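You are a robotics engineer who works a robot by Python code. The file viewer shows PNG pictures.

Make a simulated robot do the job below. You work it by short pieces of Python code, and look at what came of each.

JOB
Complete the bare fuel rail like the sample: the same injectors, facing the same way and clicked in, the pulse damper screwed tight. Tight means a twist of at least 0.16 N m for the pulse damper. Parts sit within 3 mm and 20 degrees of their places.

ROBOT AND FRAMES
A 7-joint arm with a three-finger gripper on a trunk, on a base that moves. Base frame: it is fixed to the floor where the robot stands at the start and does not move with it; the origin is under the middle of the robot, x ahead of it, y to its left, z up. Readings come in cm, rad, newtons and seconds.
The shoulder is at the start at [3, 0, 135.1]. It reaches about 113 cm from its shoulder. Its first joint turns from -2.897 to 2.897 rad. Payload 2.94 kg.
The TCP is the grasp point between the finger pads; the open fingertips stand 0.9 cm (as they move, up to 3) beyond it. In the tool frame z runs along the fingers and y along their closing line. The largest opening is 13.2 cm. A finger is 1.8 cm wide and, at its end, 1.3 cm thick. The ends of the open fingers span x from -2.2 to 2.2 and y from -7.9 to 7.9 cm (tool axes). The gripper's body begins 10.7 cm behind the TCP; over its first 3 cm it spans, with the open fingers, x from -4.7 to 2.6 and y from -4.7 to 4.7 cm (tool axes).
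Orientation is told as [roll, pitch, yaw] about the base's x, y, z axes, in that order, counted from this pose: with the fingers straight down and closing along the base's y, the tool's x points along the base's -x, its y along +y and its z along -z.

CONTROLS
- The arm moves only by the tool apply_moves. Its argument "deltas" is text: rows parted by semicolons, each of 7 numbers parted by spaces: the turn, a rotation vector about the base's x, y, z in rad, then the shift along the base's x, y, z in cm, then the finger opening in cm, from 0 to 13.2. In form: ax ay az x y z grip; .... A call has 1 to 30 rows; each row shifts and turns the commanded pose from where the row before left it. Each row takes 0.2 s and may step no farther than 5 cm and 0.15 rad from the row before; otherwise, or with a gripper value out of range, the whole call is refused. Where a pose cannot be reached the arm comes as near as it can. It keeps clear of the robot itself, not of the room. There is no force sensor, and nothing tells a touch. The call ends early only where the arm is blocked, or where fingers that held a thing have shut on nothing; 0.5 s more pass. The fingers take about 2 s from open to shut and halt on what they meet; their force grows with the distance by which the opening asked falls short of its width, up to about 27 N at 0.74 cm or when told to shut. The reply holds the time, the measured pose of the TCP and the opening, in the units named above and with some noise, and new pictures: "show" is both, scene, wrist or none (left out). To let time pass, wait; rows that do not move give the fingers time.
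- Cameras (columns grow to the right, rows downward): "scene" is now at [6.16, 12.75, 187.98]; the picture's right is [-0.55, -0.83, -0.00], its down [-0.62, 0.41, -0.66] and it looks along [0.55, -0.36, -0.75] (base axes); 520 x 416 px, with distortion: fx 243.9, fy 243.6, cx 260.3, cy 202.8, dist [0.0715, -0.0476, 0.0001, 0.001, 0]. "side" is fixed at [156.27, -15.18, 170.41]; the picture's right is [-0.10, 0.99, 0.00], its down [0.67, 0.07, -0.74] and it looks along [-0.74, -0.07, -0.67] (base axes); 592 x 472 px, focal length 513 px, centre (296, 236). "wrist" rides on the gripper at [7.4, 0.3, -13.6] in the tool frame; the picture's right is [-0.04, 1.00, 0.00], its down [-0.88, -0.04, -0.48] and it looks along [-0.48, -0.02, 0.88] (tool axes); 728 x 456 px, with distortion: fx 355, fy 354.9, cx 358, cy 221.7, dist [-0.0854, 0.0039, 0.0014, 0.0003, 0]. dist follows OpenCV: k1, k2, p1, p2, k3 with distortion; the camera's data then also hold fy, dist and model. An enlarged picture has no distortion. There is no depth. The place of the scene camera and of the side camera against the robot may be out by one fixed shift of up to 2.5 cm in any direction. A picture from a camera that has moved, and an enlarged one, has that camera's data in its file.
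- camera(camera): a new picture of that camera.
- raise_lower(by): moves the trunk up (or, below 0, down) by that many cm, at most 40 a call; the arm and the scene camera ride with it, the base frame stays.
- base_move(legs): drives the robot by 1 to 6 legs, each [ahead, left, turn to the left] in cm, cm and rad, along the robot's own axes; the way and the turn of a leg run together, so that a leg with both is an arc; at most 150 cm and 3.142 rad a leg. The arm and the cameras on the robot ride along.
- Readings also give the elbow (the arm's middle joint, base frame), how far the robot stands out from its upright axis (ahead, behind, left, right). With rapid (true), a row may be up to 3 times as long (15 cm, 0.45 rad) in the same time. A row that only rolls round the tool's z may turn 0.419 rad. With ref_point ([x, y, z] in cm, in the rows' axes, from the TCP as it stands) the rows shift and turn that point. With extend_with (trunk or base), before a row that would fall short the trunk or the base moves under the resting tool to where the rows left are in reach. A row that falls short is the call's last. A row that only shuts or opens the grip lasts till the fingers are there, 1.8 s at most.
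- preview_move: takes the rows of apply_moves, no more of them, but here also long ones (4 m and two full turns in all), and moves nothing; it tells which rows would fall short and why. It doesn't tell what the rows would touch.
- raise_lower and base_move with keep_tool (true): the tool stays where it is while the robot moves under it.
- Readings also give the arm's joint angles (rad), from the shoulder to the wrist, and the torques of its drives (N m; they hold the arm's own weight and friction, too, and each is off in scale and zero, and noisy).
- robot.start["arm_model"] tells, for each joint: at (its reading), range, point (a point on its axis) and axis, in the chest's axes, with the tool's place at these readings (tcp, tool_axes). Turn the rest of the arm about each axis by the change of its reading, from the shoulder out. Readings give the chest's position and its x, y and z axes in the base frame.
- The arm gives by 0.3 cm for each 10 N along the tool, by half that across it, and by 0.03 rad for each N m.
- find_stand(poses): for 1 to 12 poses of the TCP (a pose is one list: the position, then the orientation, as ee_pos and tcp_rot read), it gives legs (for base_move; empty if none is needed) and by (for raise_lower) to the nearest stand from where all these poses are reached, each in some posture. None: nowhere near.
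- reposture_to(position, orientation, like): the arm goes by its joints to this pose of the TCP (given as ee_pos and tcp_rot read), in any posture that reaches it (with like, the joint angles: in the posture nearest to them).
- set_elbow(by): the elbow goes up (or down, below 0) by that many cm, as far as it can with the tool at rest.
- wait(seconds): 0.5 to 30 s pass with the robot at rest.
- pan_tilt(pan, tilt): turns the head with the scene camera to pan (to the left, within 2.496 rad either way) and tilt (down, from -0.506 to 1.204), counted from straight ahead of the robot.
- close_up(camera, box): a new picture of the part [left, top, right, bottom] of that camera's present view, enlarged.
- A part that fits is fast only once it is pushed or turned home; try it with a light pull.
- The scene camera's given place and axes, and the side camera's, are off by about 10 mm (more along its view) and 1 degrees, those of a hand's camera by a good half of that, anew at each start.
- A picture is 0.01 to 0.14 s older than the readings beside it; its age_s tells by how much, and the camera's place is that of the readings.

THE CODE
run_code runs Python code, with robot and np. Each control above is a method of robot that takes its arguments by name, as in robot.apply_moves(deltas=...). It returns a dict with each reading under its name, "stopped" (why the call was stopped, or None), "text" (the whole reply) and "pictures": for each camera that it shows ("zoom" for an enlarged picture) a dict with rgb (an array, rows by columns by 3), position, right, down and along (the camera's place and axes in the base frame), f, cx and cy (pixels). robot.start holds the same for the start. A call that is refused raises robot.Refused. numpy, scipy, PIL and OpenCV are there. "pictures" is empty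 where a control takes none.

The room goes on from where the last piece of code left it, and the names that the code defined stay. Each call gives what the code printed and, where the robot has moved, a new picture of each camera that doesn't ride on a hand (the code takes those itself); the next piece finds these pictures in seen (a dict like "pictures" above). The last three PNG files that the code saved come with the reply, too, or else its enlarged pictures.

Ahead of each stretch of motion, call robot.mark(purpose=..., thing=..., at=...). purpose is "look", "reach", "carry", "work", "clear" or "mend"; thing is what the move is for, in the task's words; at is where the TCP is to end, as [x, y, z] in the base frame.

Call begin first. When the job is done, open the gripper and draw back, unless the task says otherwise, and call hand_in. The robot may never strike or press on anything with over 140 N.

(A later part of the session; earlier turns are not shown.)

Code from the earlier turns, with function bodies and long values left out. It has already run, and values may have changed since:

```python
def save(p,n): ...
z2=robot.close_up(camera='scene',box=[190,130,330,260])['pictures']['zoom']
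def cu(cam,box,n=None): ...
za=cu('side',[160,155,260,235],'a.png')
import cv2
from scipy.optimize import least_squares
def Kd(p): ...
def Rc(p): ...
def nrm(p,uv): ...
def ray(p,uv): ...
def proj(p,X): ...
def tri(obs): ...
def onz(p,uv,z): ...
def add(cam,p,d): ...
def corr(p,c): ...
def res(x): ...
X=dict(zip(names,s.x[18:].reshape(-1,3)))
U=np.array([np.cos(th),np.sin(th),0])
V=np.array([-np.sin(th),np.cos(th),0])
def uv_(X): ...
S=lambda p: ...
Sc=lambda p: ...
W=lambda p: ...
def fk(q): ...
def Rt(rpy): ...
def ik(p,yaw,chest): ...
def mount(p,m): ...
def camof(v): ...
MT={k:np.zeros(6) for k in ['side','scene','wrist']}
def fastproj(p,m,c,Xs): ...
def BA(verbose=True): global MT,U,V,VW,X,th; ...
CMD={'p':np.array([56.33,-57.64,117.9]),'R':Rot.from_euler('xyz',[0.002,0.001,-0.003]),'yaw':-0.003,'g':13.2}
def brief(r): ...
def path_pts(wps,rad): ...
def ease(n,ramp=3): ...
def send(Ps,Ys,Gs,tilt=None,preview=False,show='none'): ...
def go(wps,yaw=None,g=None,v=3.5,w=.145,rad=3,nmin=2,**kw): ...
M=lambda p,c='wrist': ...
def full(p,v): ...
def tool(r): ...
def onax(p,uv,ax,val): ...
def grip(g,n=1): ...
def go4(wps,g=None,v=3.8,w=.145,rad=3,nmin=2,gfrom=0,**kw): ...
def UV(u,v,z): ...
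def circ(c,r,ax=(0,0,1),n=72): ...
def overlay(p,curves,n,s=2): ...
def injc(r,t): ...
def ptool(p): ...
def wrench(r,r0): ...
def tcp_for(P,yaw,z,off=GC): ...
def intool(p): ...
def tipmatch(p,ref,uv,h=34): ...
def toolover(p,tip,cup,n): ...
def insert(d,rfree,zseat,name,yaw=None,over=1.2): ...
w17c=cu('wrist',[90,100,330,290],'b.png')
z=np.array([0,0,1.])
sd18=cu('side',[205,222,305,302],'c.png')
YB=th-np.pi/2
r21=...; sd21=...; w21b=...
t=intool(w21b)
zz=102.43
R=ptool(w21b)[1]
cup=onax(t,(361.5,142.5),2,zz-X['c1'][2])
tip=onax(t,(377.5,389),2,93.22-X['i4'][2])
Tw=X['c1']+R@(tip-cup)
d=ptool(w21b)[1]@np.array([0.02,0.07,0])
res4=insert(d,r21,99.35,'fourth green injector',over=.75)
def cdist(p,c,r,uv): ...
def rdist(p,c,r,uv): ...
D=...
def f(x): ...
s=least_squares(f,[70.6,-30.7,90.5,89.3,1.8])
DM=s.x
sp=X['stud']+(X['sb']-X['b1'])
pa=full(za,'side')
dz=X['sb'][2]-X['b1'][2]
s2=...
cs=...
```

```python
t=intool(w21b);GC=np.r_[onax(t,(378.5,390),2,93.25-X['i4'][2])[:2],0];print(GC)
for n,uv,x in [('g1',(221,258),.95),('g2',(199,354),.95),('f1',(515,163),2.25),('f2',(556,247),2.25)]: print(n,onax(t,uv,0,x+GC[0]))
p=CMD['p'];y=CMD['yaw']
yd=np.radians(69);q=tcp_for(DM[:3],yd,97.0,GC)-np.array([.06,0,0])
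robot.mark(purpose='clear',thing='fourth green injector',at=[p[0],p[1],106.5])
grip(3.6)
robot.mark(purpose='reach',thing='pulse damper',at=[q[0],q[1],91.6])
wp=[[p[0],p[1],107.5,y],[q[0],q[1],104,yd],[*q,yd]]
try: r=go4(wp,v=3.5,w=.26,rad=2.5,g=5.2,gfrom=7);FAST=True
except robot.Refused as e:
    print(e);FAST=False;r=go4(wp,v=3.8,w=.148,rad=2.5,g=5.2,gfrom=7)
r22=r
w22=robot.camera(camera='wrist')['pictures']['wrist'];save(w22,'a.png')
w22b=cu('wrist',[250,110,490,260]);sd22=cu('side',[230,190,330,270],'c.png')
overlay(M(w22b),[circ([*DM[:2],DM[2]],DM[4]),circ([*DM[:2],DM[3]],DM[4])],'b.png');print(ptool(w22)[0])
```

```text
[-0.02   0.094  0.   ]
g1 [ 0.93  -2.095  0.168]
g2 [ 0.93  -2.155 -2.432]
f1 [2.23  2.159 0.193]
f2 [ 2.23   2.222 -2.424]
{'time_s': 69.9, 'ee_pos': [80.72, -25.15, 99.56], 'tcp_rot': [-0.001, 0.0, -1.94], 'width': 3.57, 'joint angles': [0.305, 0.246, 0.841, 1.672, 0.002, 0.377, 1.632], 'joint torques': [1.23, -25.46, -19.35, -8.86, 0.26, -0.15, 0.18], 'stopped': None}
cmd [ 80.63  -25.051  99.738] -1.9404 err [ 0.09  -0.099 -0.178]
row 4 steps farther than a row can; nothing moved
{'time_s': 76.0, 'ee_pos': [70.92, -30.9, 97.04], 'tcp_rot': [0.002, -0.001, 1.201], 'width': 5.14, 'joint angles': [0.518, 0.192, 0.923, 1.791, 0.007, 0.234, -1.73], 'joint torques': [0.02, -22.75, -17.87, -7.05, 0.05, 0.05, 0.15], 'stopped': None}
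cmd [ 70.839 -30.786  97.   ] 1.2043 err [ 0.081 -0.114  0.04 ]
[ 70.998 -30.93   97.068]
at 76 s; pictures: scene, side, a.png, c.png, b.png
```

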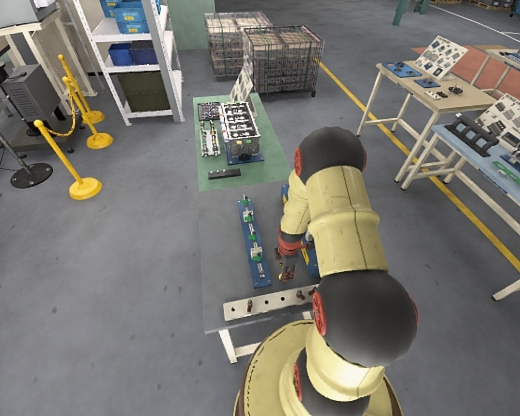

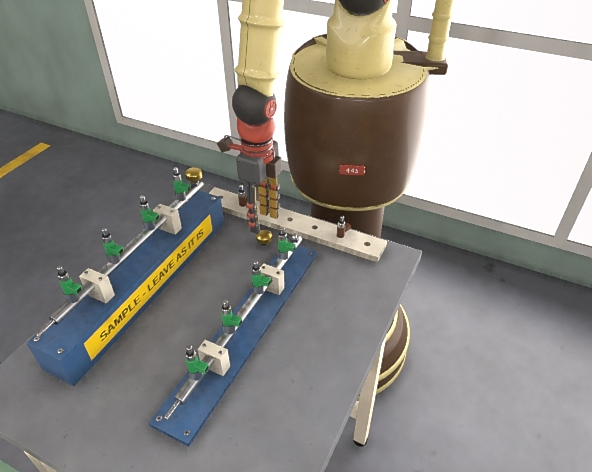

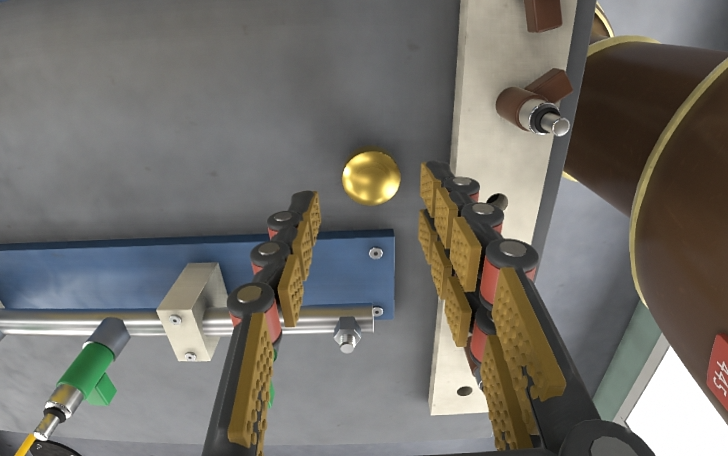

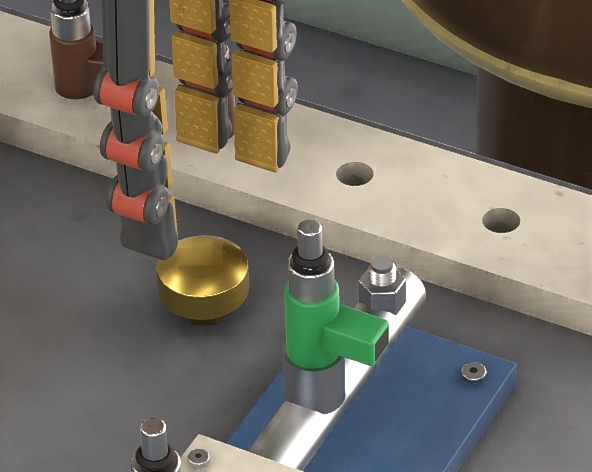

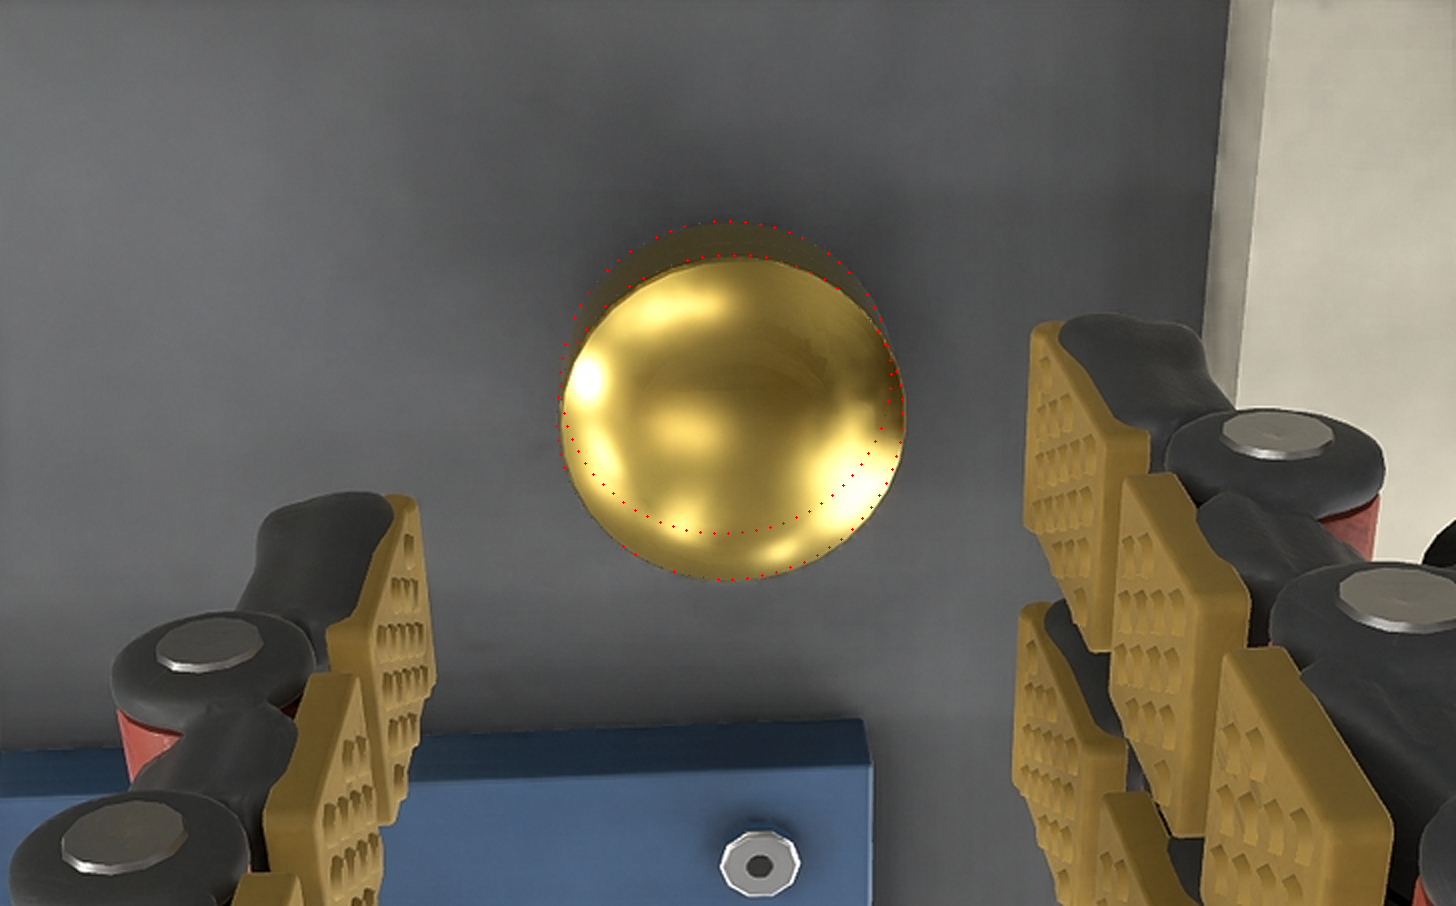

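```python
GD=np.array([-0.02,0.05,0])
def rimfit(p,pts,zt,r=1.79,free=False):
    t=intool(p)
    if free: return least_squares(lambda x:[rdist(t,np.array(x),r,uv) for uv in pts],[0,0,zt]).x
    return np.r_[least_squares(lambda x:[rdist(t,np.r_[x,zt],r,uv) for uv in pts],[0,0]).x,zt]
a=rimfit(w22b,[(281,209),(453,207),(367,129),(367,290)],97.05-DM[2]);print(a)
d=ptool(w22b)[1]@(a-GD);d[2]=0;print(d)
p=CMD['p']+d
r=r23=go([[p[0],p[1],94.5],[p[0],p[1],91.65]],v=2.0)
w23b=cu('wrist',[250,130,490,280],'a.png');sd23=cu('side',[230,190,330,270],'c.png');print(ptool(w23b)[0])
```

```text
[-0.137  0.282  6.781]
[-0.177  0.196  0.   ]
{'time_s': 77.2, 'ee_pos': [70.77, -30.66, 91.45], 'tcp_rot': [0.002, 0.0, 1.2], 'width': 5.14, 'joint angles': [0.515, 0.307, 0.974, 1.712, 0.009, 0.145, -1.73], 'joint torques': [1.88, -23.48, -16.78, -6.97, 0.09, 0.27, 0.22], 'stopped': None}
cmd [ 70.662 -30.59   91.65 ] 1.2043 err [ 0.108 -0.07  -0.2  ]
[ 70.756 -30.732  91.735]
at 77 s; pictures: scene, side, a.png, c.png
```

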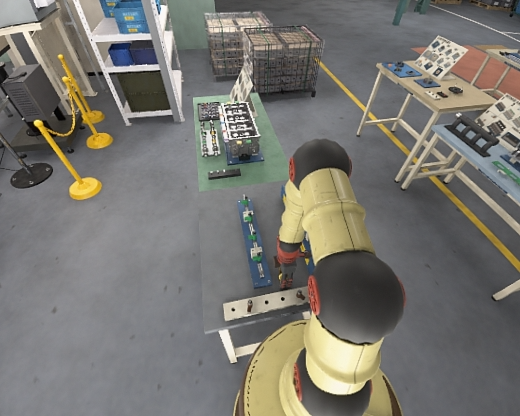

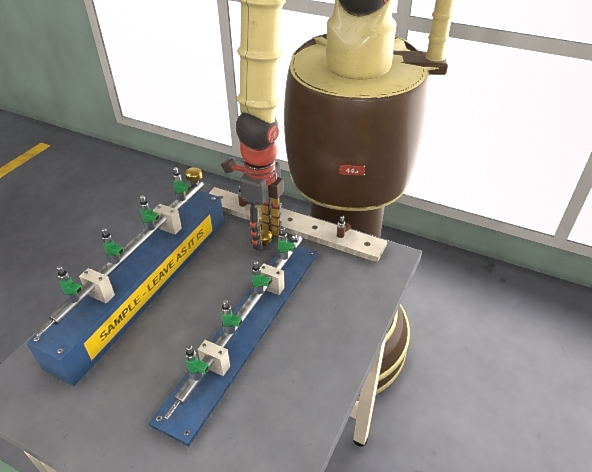

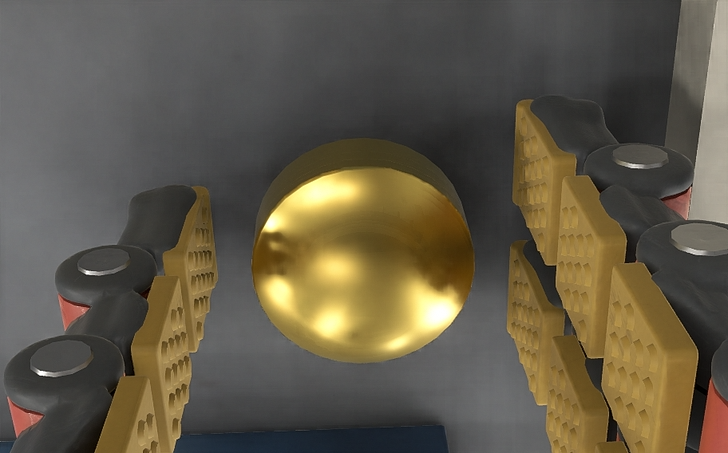

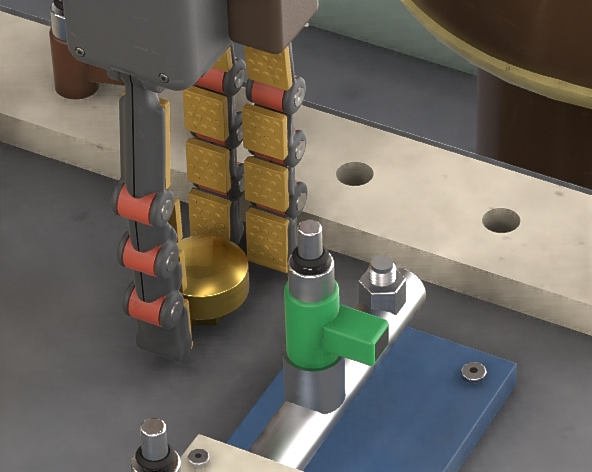

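```python
a=rimfit(w23b,[(252,264),(474,260),(363,167),(363,363)],91.62-DM[2]);print(a)
if np.abs(a-GD)[:2].max()<.15:
    r=r24=grip(3.05)
    w24b=cu('wrist',[250,130,490,280],'a.png');sd24=cu('side',[230,190,330,270],'c.png');print(ptool(w24b)[0])
    ys=np.radians(150);q=tcp_for(X['stud'],ys,100.3,GD)-[.08,0,0];p=CMD['p']
    go4([[p[0],p[1],101.5,CMD['yaw']+.6],[q[0],q[1],102,ys],[*q,ys]],v=2.5,rad=2.5,preview=True)
```

```text
[0.005 0.007 1.351]
{'time_s': 79.5, 'ee_pos': [70.79, -30.61, 91.47], 'tcp_rot': [0.006, 0.0, 1.2], 'width': 3.54, 'joint angles': [0.513, 0.307, 0.974, 1.712, 0.009, 0.15, -1.726], 'joint torques': [1.28, -23.98, -16.79, -6.16, 0.21, 0.03, 0.27], 'stopped': None}
cmd [ 70.662 -30.59   91.65 ] 1.2043 err [ 0.128 -0.02  -0.18 ]
[ 70.774 -30.542  91.784]
13 every row is in reach
at 79 s; pictures: scene, side, a.png, c.png
```

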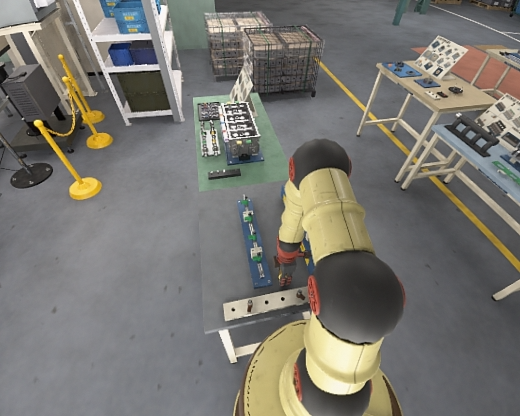

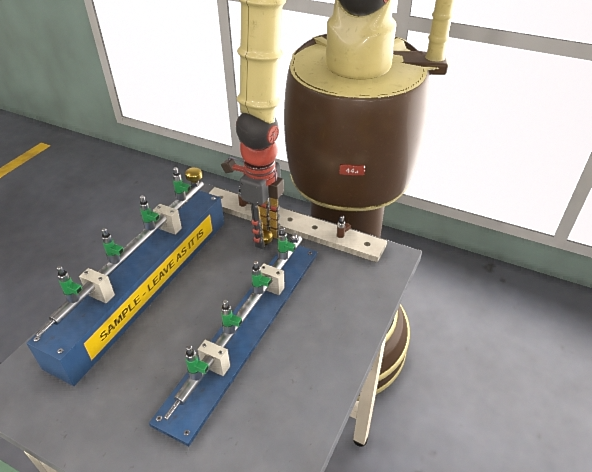

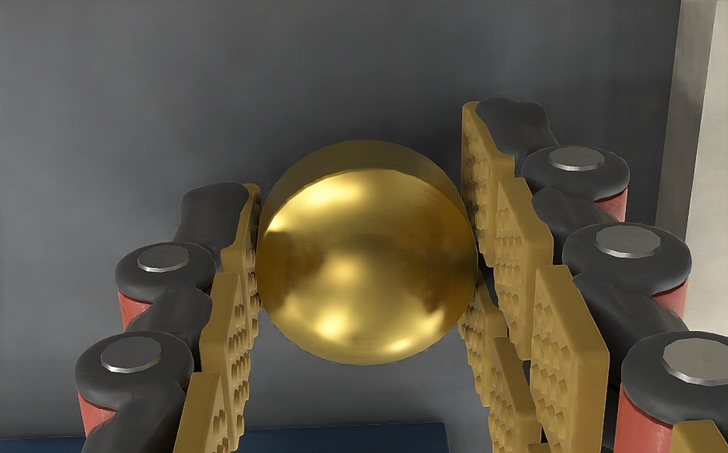

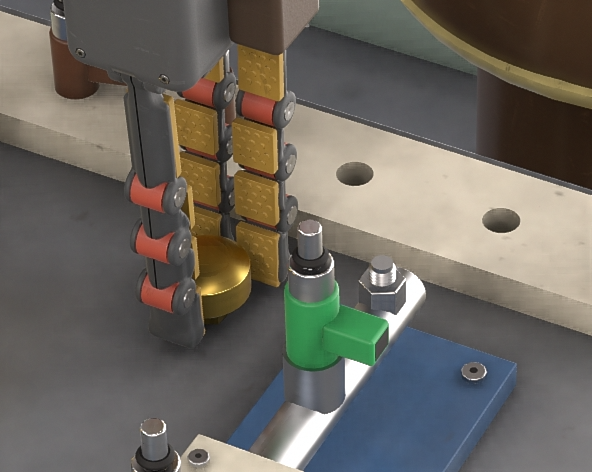

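```python
robot.mark(purpose='carry',thing='pulse damper',at=[q[0],q[1],99.0])
r=r25=go4([[p[0],p[1],101.5,CMD['yaw']+.55],[q[0],q[1],102,ys],[*q,ys]],v=2.5,rad=2.5)
w25=robot.camera(camera='wrist')['pictures']['wrist'];save(w25,'b.png')
w25b=cu('wrist',[250,130,490,280],'a.png');sd25=cu('side',[245,190,345,270],'c.png');print(ptool(w25b)[0])
```

```text
{'time_s': 82.6, 'ee_pos': [75.77, -23.07, 100.2], 'tcp_rot': [0.002, -0.001, 2.616], 'width': 3.54, 'joint angles': [0.293, 0.15, 0.871, 1.812, -0.009, 0.309, -2.904], 'joint torques': [1.15, -23.24, -18.78, -8.33, -0.02, 0.08, 0.1], 'stopped': None}
cmd [ 75.677 -23.117 100.3  ] 2.618 err [ 0.093  0.047 -0.1  ]
[ 75.637 -23.132 100.383]
at 83 s; pictures: scene, side, b.png, a.png, c.png
```

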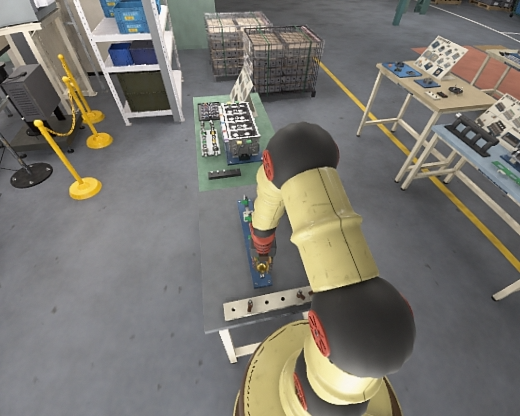

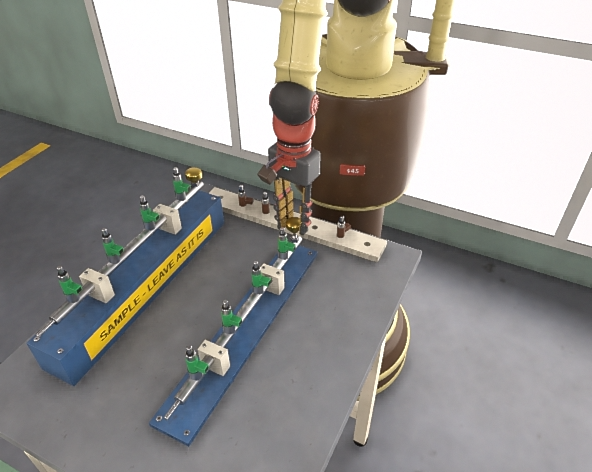

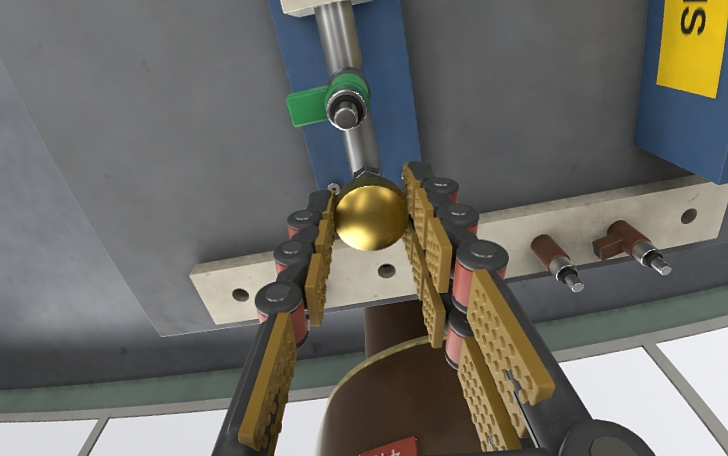

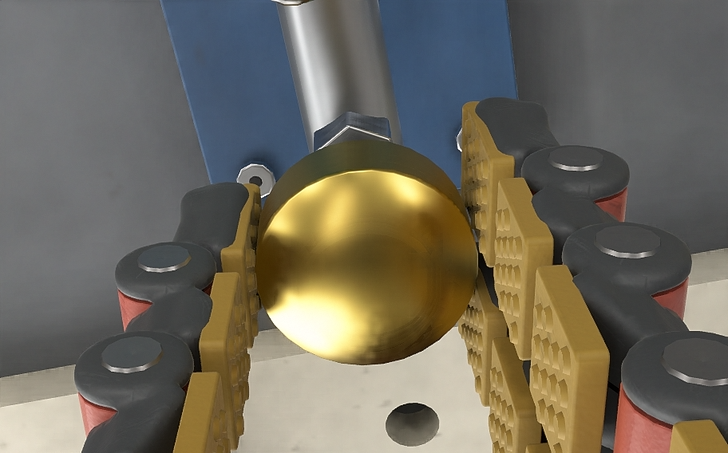

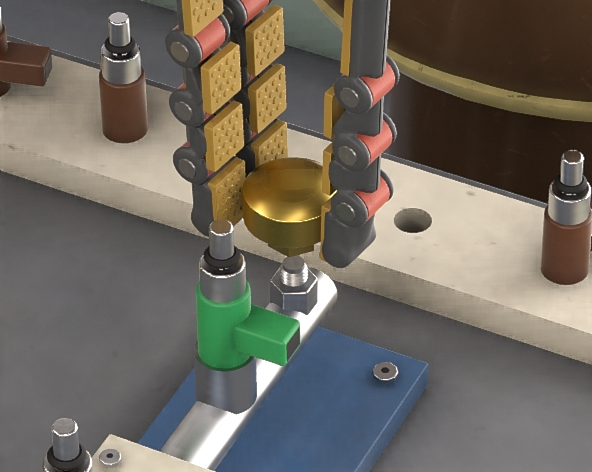

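```python
t=intool(w25b);zz=100.3;Rw=Rt([0.002,-0.001,2.616])
dam=rimfit(w25b,[(256.5,266),(478,262),(367,170),(367,365)],1.36);print(dam)
w25c=cu('wrist',[280,60,440,160],'b.png')
# hex corners of the stud base, from the earlier close view
t21=intool(res4[0]);hz=99.36-(X['stud'][2]-.76)
hx=np.array([onax(t21,uv,2,hz) for uv in [(47,162),(96,159),(122,195),(105,231),(33,199)]]);hc=onax(t21,(69,214),2,99.36-X['stud'][2]);print(hx-hc)
hexw=[(U*np.cos(k*np.pi/3)+V*np.sin(k*np.pi/3))*np.linalg.norm((hx-hc)[:,:2],axis=1).mean() for k in range(7)]
e1=onax(t,(348.5,125),2,zz-X['stud'][2]+.76)-Rw.T@hexw[0]
e2=onax(t,(255.5,182),2,zz-X['b1'][2])+Rw.T@(X['stud']-X['b1'])
e3=onax(t,(391,138),2,zz-X['stud'][2]+.76)-Rw.T@hexw[5]
print(e1,e2,e3)
ps=full(sd25,'side');Dw=X['stud']+Rw@np.r_[(dam-e1)[:2],0];Dw[2]=zz-1.36
overlay(ps,[circ(Dw,1.79),circ(Dw-z*1.18,1.79),circ(Dw-z*2.42,.7),circ(X['stud'],.45),circ(X['stud']-z*.76,.9)],'a.png')
```

```text
[-0.048  0.074  1.36 ]
[[ 0.731 -0.454  0.76 ]
 [ 0.75   0.463  0.76 ]
 [ 0.003  0.847  0.76 ]
 [-0.735  0.419  0.76 ]
 [-0.005 -0.845  0.76 ]]
[0.032 0.036 5.648] [-0.007  0.003  4.889] [0.038 0.051 5.646]
at 83 s; pictures: b.png, a.png
```

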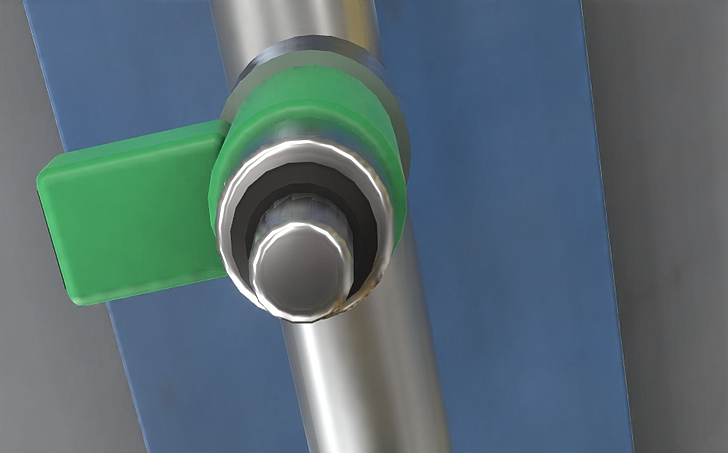

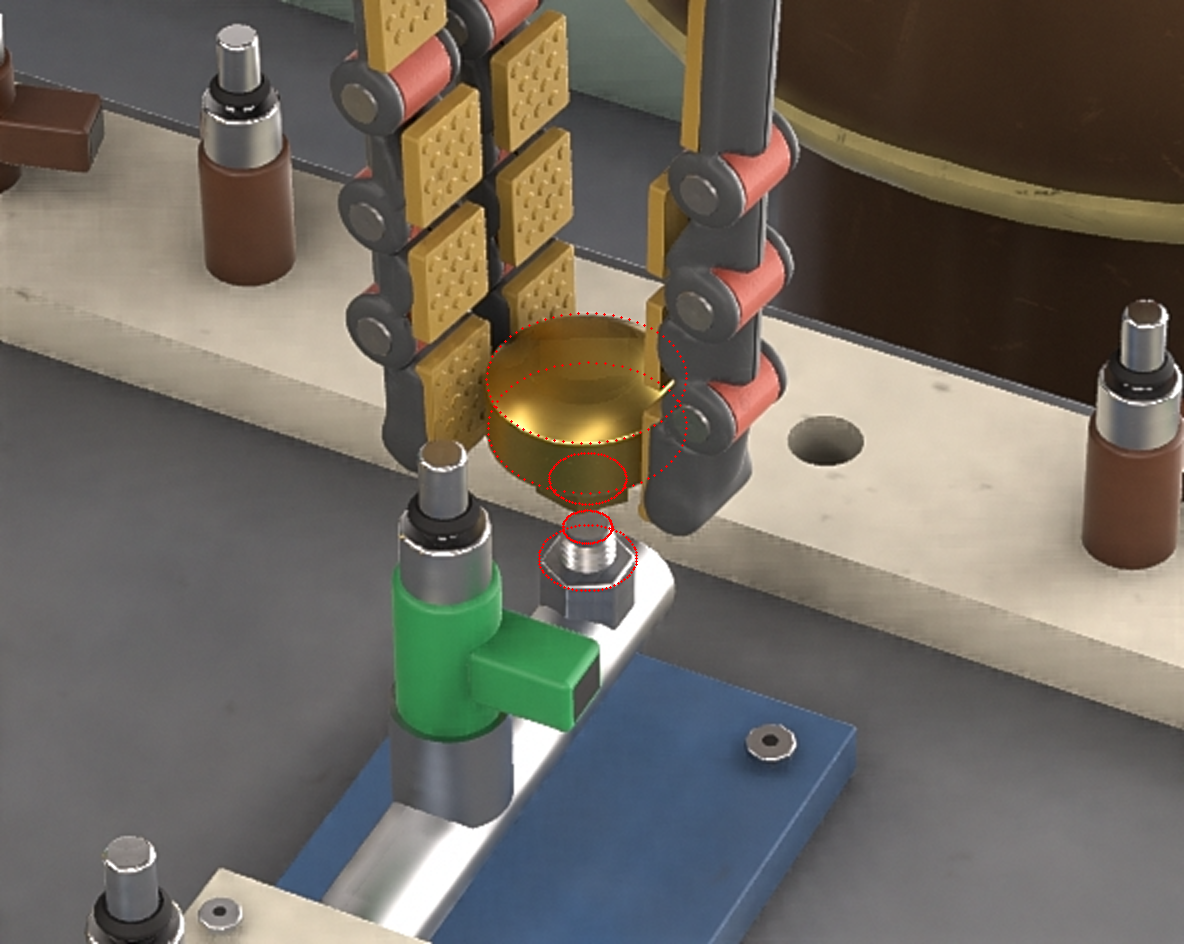

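```python
d=Rw@np.array([0.06,-0.04,0]);p=CMD['p']+[d[0],d[1],0]
r=r26=go([[p[0],p[1],99.6],[p[0],p[1],98.65]],v=.5,rad=.3)
w26b=cu('wrist',[250,130,490,280],'a.png');sd26=cu('side',[245,190,345,270]);print(ptool(w26b)[0],wrench(r26,r25))
def seatover(sd,n,zt=97.10):
    Dw=np.r_[X['stud'][:2],zt];overlay(full(sd,'side'),[circ(Dw,1.79),circ(Dw-z*1.2,1.79)],n)
seatover(sd26,'b.png')
```

```text
{'time_s': 83.8, 'ee_pos': [75.8, -23.03, 99.03], 'tcp_rot': [0.004, -0.003, 2.614], 'width': 3.54, 'joint angles': [0.293, 0.182, 0.881, 1.789, -0.01, 0.291, -2.901], 'joint torques': [1.34, -20.12, -15.94, -8.99, 0.18, -0.82, 0.18], 'stopped': None}
cmd [ 75.749 -23.113  98.65 ] 2.618 err [0.051 0.083 0.38 ]
[ 75.762 -23.141  99.003] [-2.912  1.181 11.208 -0.461  0.208  0.079]
at 84 s; pictures: scene, side, a.png, b.png
```

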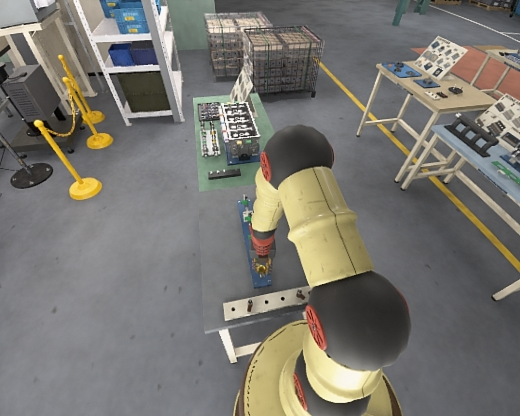

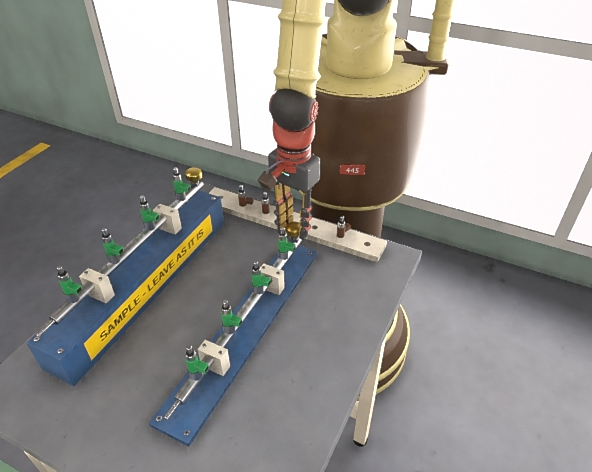

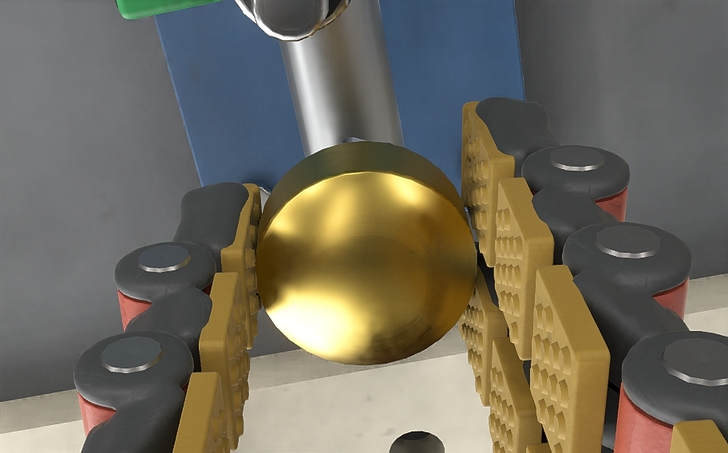

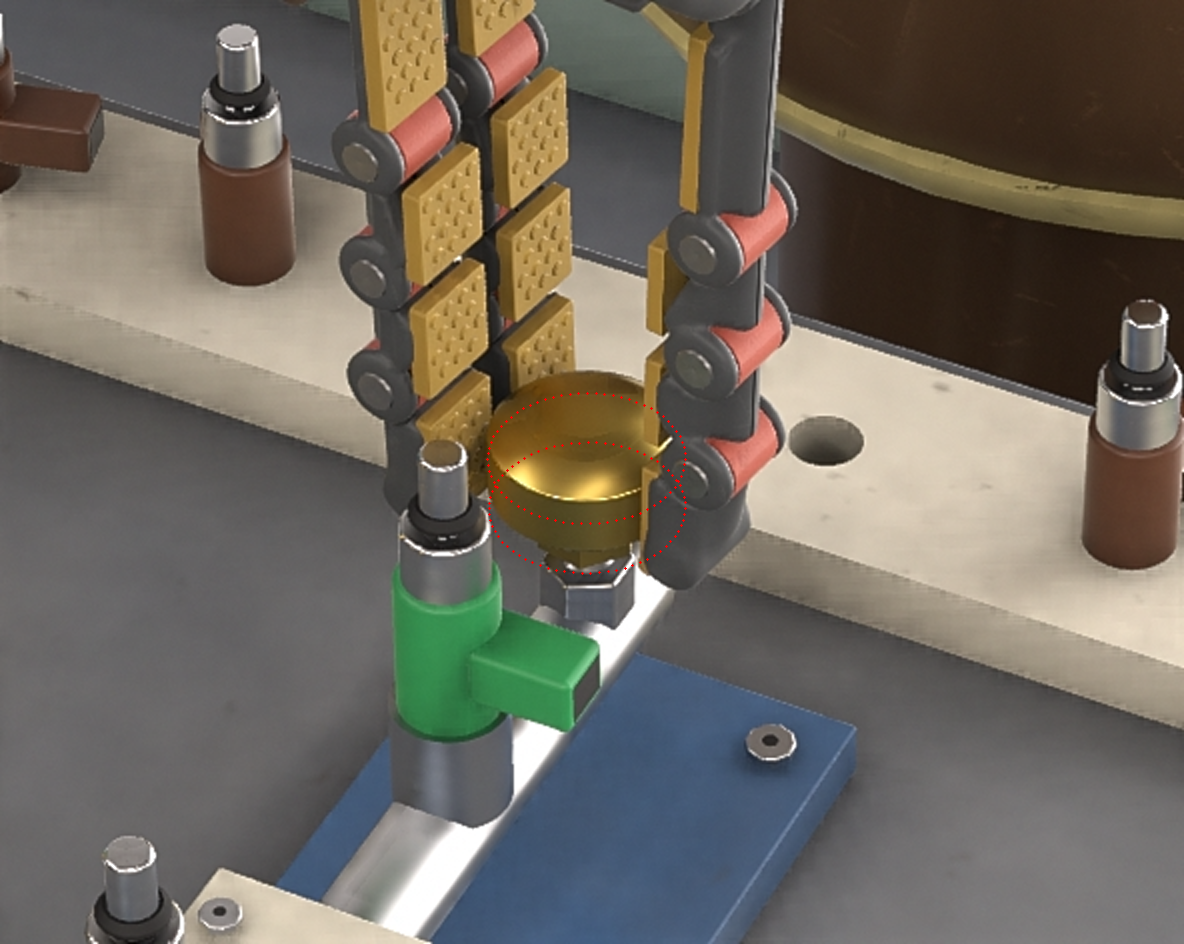

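```python
def roll(yaw,w=.3,g=None):
    n=2
    while np.diff(ease(n)).max()*abs(yaw-CMD['yaw'])>w: n+=1
    g=CMD['g'] if g is None else g
    return send([CMD['p']]*(n+1),CMD['yaw']+ease(n)*(yaw-CMD['yaw']),[g]*(n+1))
t=intool(w26b)
for n,uv,x in [('g1',(163,257),.95),('g2',(130,355),.95),('f1',(576,157),2.25),('f2',(628,241),2.25)]: print(n,onax(t,uv,0,x+GC[0]))
robot.mark(purpose='work',thing='pulse damper',at=[*CMD['p'][:2],98.45])
r=r27=roll(np.radians(-58),w=.25)
w27b=cu('wrist',[250,130,490,280],'a.png');sd27=cu('side',[245,190,345,270]);print(ptool(w27b)[0],wrench(r27,r25))
seatover(sd27,'b.png')
```

```text
g1 [ 0.93  -2.963  0.275]
g2 [ 0.93  -3.027 -2.393]
f1 [2.23  3.041 0.32 ]
f2 [ 2.23   3.094 -2.343]
{'time_s': 87.7, 'ee_pos': [75.85, -23.09, 98.68], 'tcp_rot': [-0.005, 0.003, -1.004], 'width': 3.49, 'joint angles': [0.293, 0.194, 0.871, 1.792, -0.005, 0.288, 0.714], 'joint torques': [-0.5, -22.08, -18.15, -9.17, 0.32, -1.0, 0.23], 'stopped': None}
cmd [ 75.749 -23.113  98.65 ] -1.0123 err [0.101 0.023 0.03 ]
[ 75.832 -23.2    98.841] [-2.846 -3.616  5.855  0.554  0.487  0.128]
at 88 s; pictures: scene, side, a.png, b.png
```

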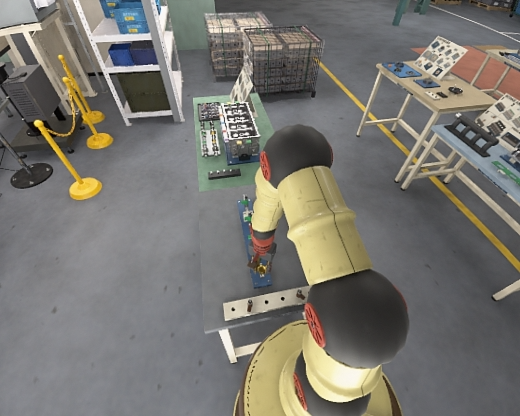

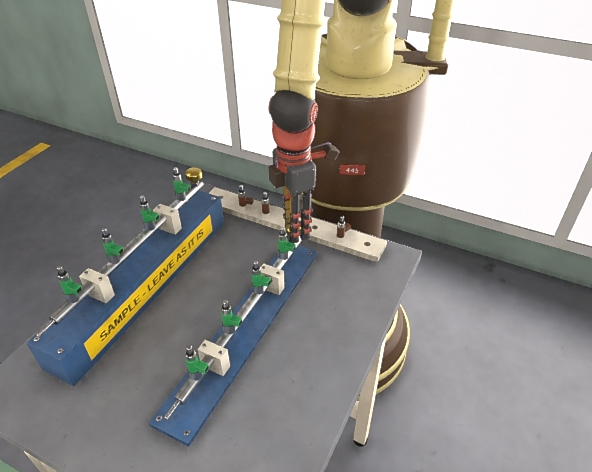

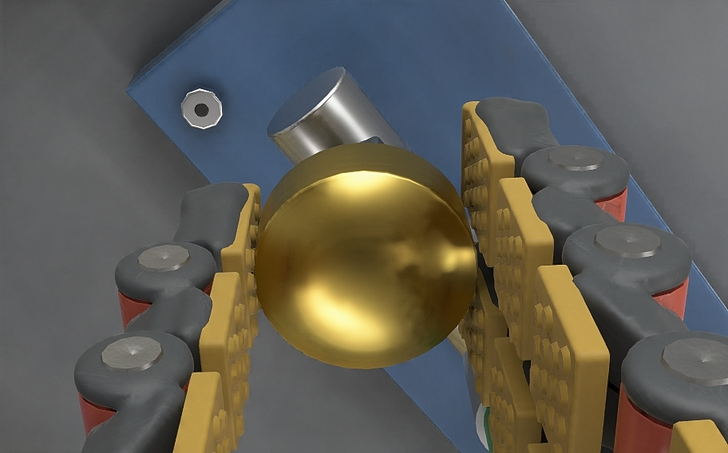

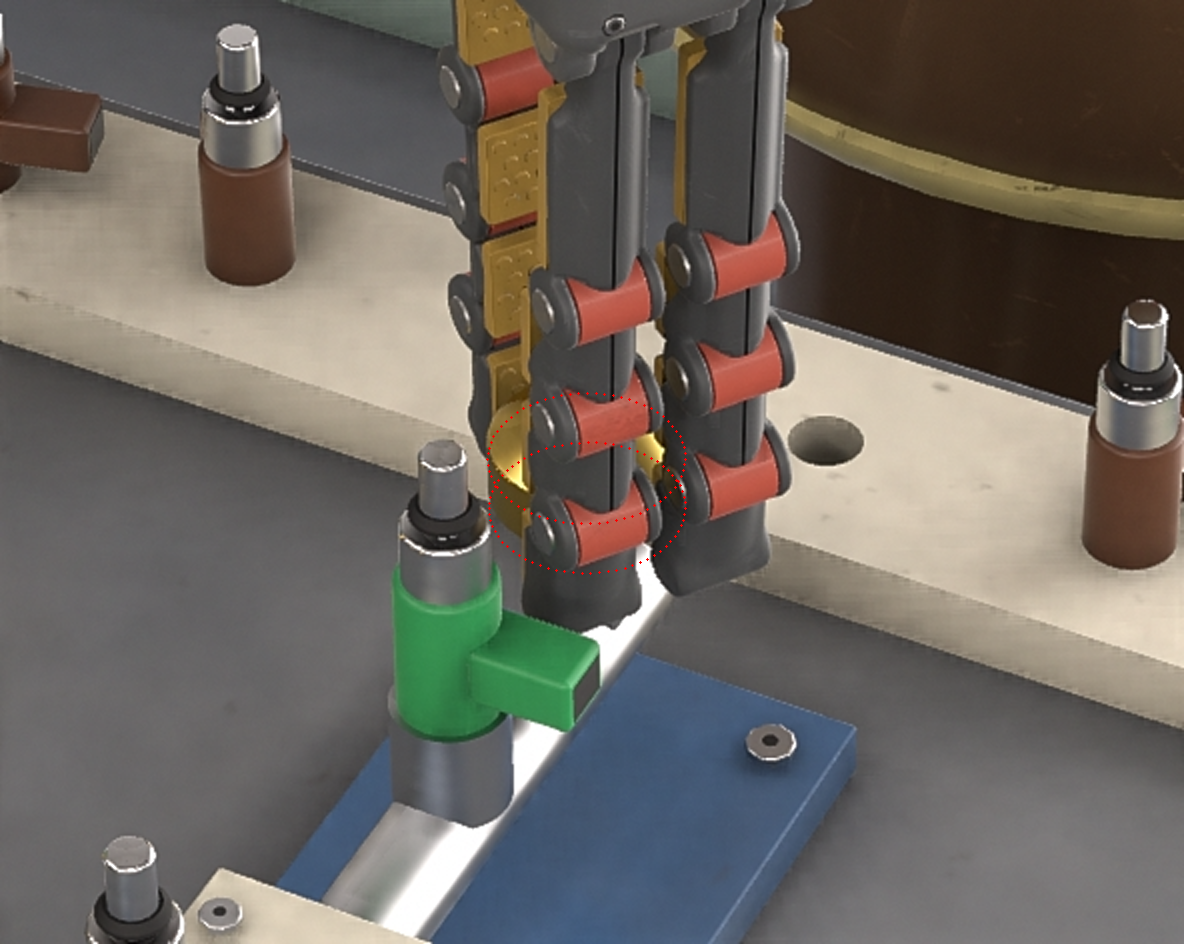

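```python
grip(4.2)
r=r28=roll(np.radians(150),w=.36)
w28b=cu('wrist',[250,130,490,280],'a.png');sd28=cu('side',[245,190,345,270]);print(ptool(w28b)[0],wrench(r28,r25))
seatover(sd28,'b.png')
```

```text
{'time_s': 88.9, 'ee_pos': [75.84, -22.94, 98.55], 'tcp_rot': [0.001, 0.002, -1.016], 'width': 4.19, 'joint angles': [0.295, 0.192, 0.876, 1.796, 0.009, 0.276, 0.709], 'joint torques': [0.69, -22.36, -17.35, -8.58, 0.18, 0.19, 0.3], 'stopped': None}
cmd [ 75.749 -23.113  98.65 ] -1.0123 err [ 0.091  0.173 -0.1  ]
{'time_s': 91.9, 'ee_pos': [75.89, -22.98, 98.6], 'tcp_rot': [0.005, 0.0, 2.62], 'width': 4.19, 'joint angles': [0.291, 0.202, 0.859, 1.806, -0.014, 0.272, -2.901], 'joint torques': [0.7, -22.32, -17.72, -8.16, 0.01, 0.04, 0.22], 'stopped': None}
cmd [ 75.749 -23.113  98.65 ] 2.618 err [ 0.141  0.133 -0.05 ]
[ 75.854 -23.085  98.698] [-0.579 -1.267  2.675  0.662 -0.199  0.124]
at 92 s; pictures: scene, side, a.png, b.png
```

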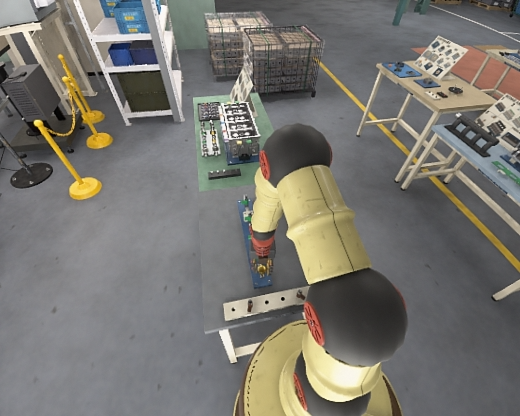

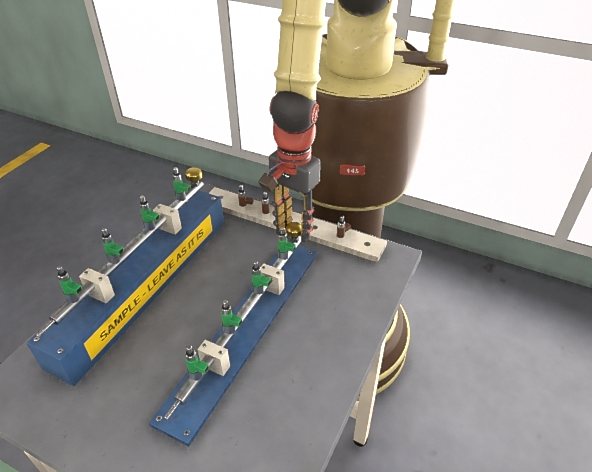

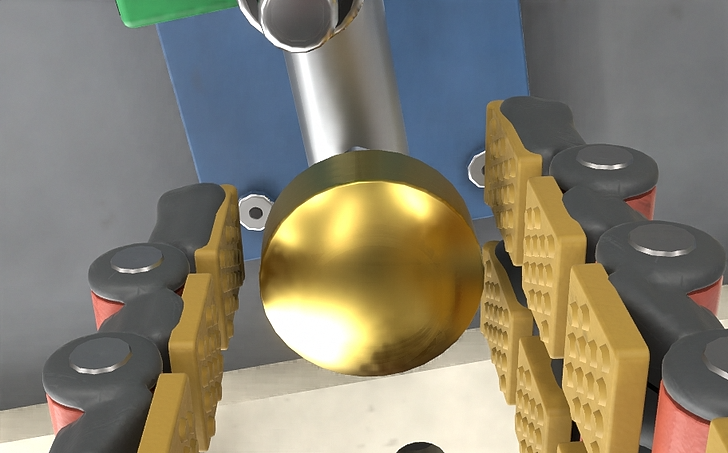

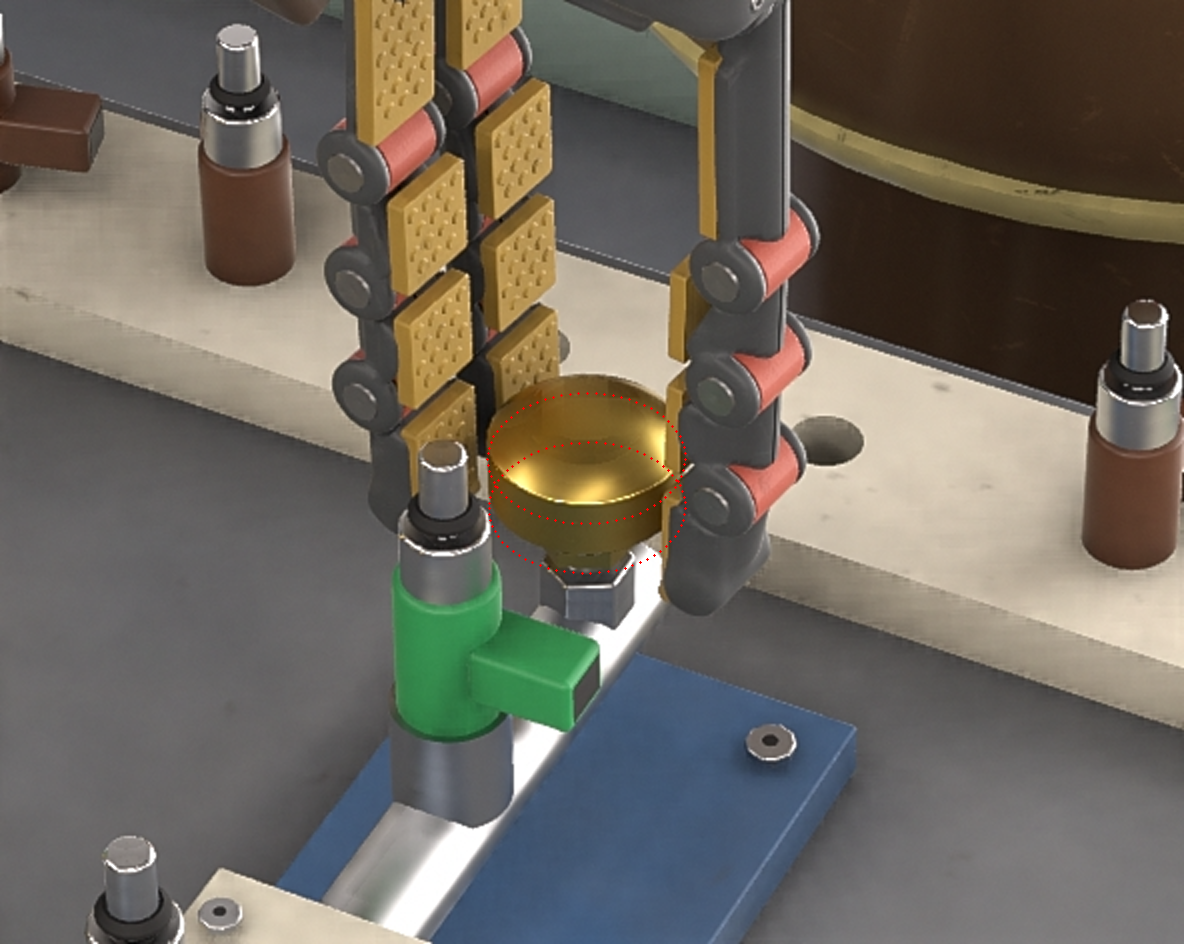

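```python
from scipy.ndimage import gaussian_filter1d
def damh(sd):
    im=sd['rgb'].astype(float);ps=full(sd,'side');out=[]
    for u in range(287,300):
        c=(im[170:215,u,0]-im[170:215,u,2])/(im[170:215,u].sum(1));m=(c[:5].mean()+c[-8:].mean())/2
        i=np.argmax(c>m);v=170+i-1+(m-c[i-1])/(c[i]-c[i-1])
        out.append(least_squares(lambda x:rdist(ps,np.r_[X['stud'][:2],x[0]],1.84,(u,v)),[97.4]).x[0])
    return np.median(out)
print(damh(sd26),damh(sd28))
def screw(yaw,dp,w=.25):
    n=2
    while np.diff(ease(n)).max()*abs(yaw-CMD['yaw'])>w: n+=1
    e=ease(n);return send(CMD['p']+np.outer(e,dp),CMD['yaw']+e*(yaw-CMD['yaw']),[CMD['g']]*(n+1))
grip(3.05)
try: r=screw(np.radians(-60),[-.07,-.04,-.09]);SH=True
except robot.Refused as e:
    print(e);SH=False;r=roll(np.radians(-60),w=.25)
print(wrench(r,r28))
w29b=cu('wrist',[250,130,490,280],'a.png')
if abs(r['tcp_rot'][2]-CMD['yaw'])<.015 and r['joint torques'][6]<.4:
    grip(4.2);r=roll(np.radians(150),w=.36)
    sd30=cu('side',[245,190,345,270]);seatover(sd30,'b.png');print(damh(sd30))
```

```text
97.57769049030628 97.48636171520631
{'time_s': 93.2, 'ee_pos': [75.78, -23.12, 98.54], 'tcp_rot': [0.001, -0.002, 2.62], 'width': 3.52, 'joint angles': [0.295, 0.204, 0.857, 1.808, 0.0, 0.272, -2.918], 'joint torques': [-0.17, -23.01, -18.55, -8.44, 0.18, -0.21, 0.24], 'stopped': None}
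cmd [ 75.749 -23.113  98.65 ] 2.618 err [ 0.031 -0.007 -0.11 ]
{'time_s': 97.1, 'ee_pos': [75.8, -23.08, 98.53], 'tcp_rot': [-0.004, 0.003, -1.047], 'width': 3.47, 'joint angles': [0.295, 0.204, 0.864, 1.801, 0.003, 0.274, 0.745], 'joint torques': [0.83, -22.22, -17.97, -8.6, 0.29, -0.3, 0.15], 'stopped': None}
cmd [ 75.679 -23.153  98.56 ] -1.0472 err [ 0.121  0.073 -0.03 ]
[-0.65   0.702  1.151 -1.315  0.527 -0.072]
{'time_s': 98.4, 'ee_pos': [75.77, -23.18, 98.33], 'tcp_rot': [-0.004, 0.004, -1.047], 'width': 4.19, 'joint angles': [0.297, 0.206, 0.864, 1.799, 0.003, 0.276, 0.744], 'joint torques': [1.98, -22.73, -18.6, -8.97, 0.27, 0.13, 0.09], 'stopped': None}
cmd [ 75.679 -23.153  98.56 ] -1.0472 err [ 0.091 -0.027 -0.23 ]
{'time_s': 101.5, 'ee_pos': [75.62, -23.15, 98.35], 'tcp_rot': [0.004, -0.003, 2.615], 'width': 4.19, 'joint angles': [0.295, 0.222, 0.838, 1.82, -0.002, 0.262, -2.911], 'joint torques': [1.45, -23.53, -17.82, -7.56, 0.12, 0.12, 0.18], 'stopped': None}
cmd [ 75.679 -23.153  98.56 ] 2.618 err [-0.059  0.003 -0.21 ]
97.39495321315566
at 101 s; pictures: scene, side, a.png, b.png
```

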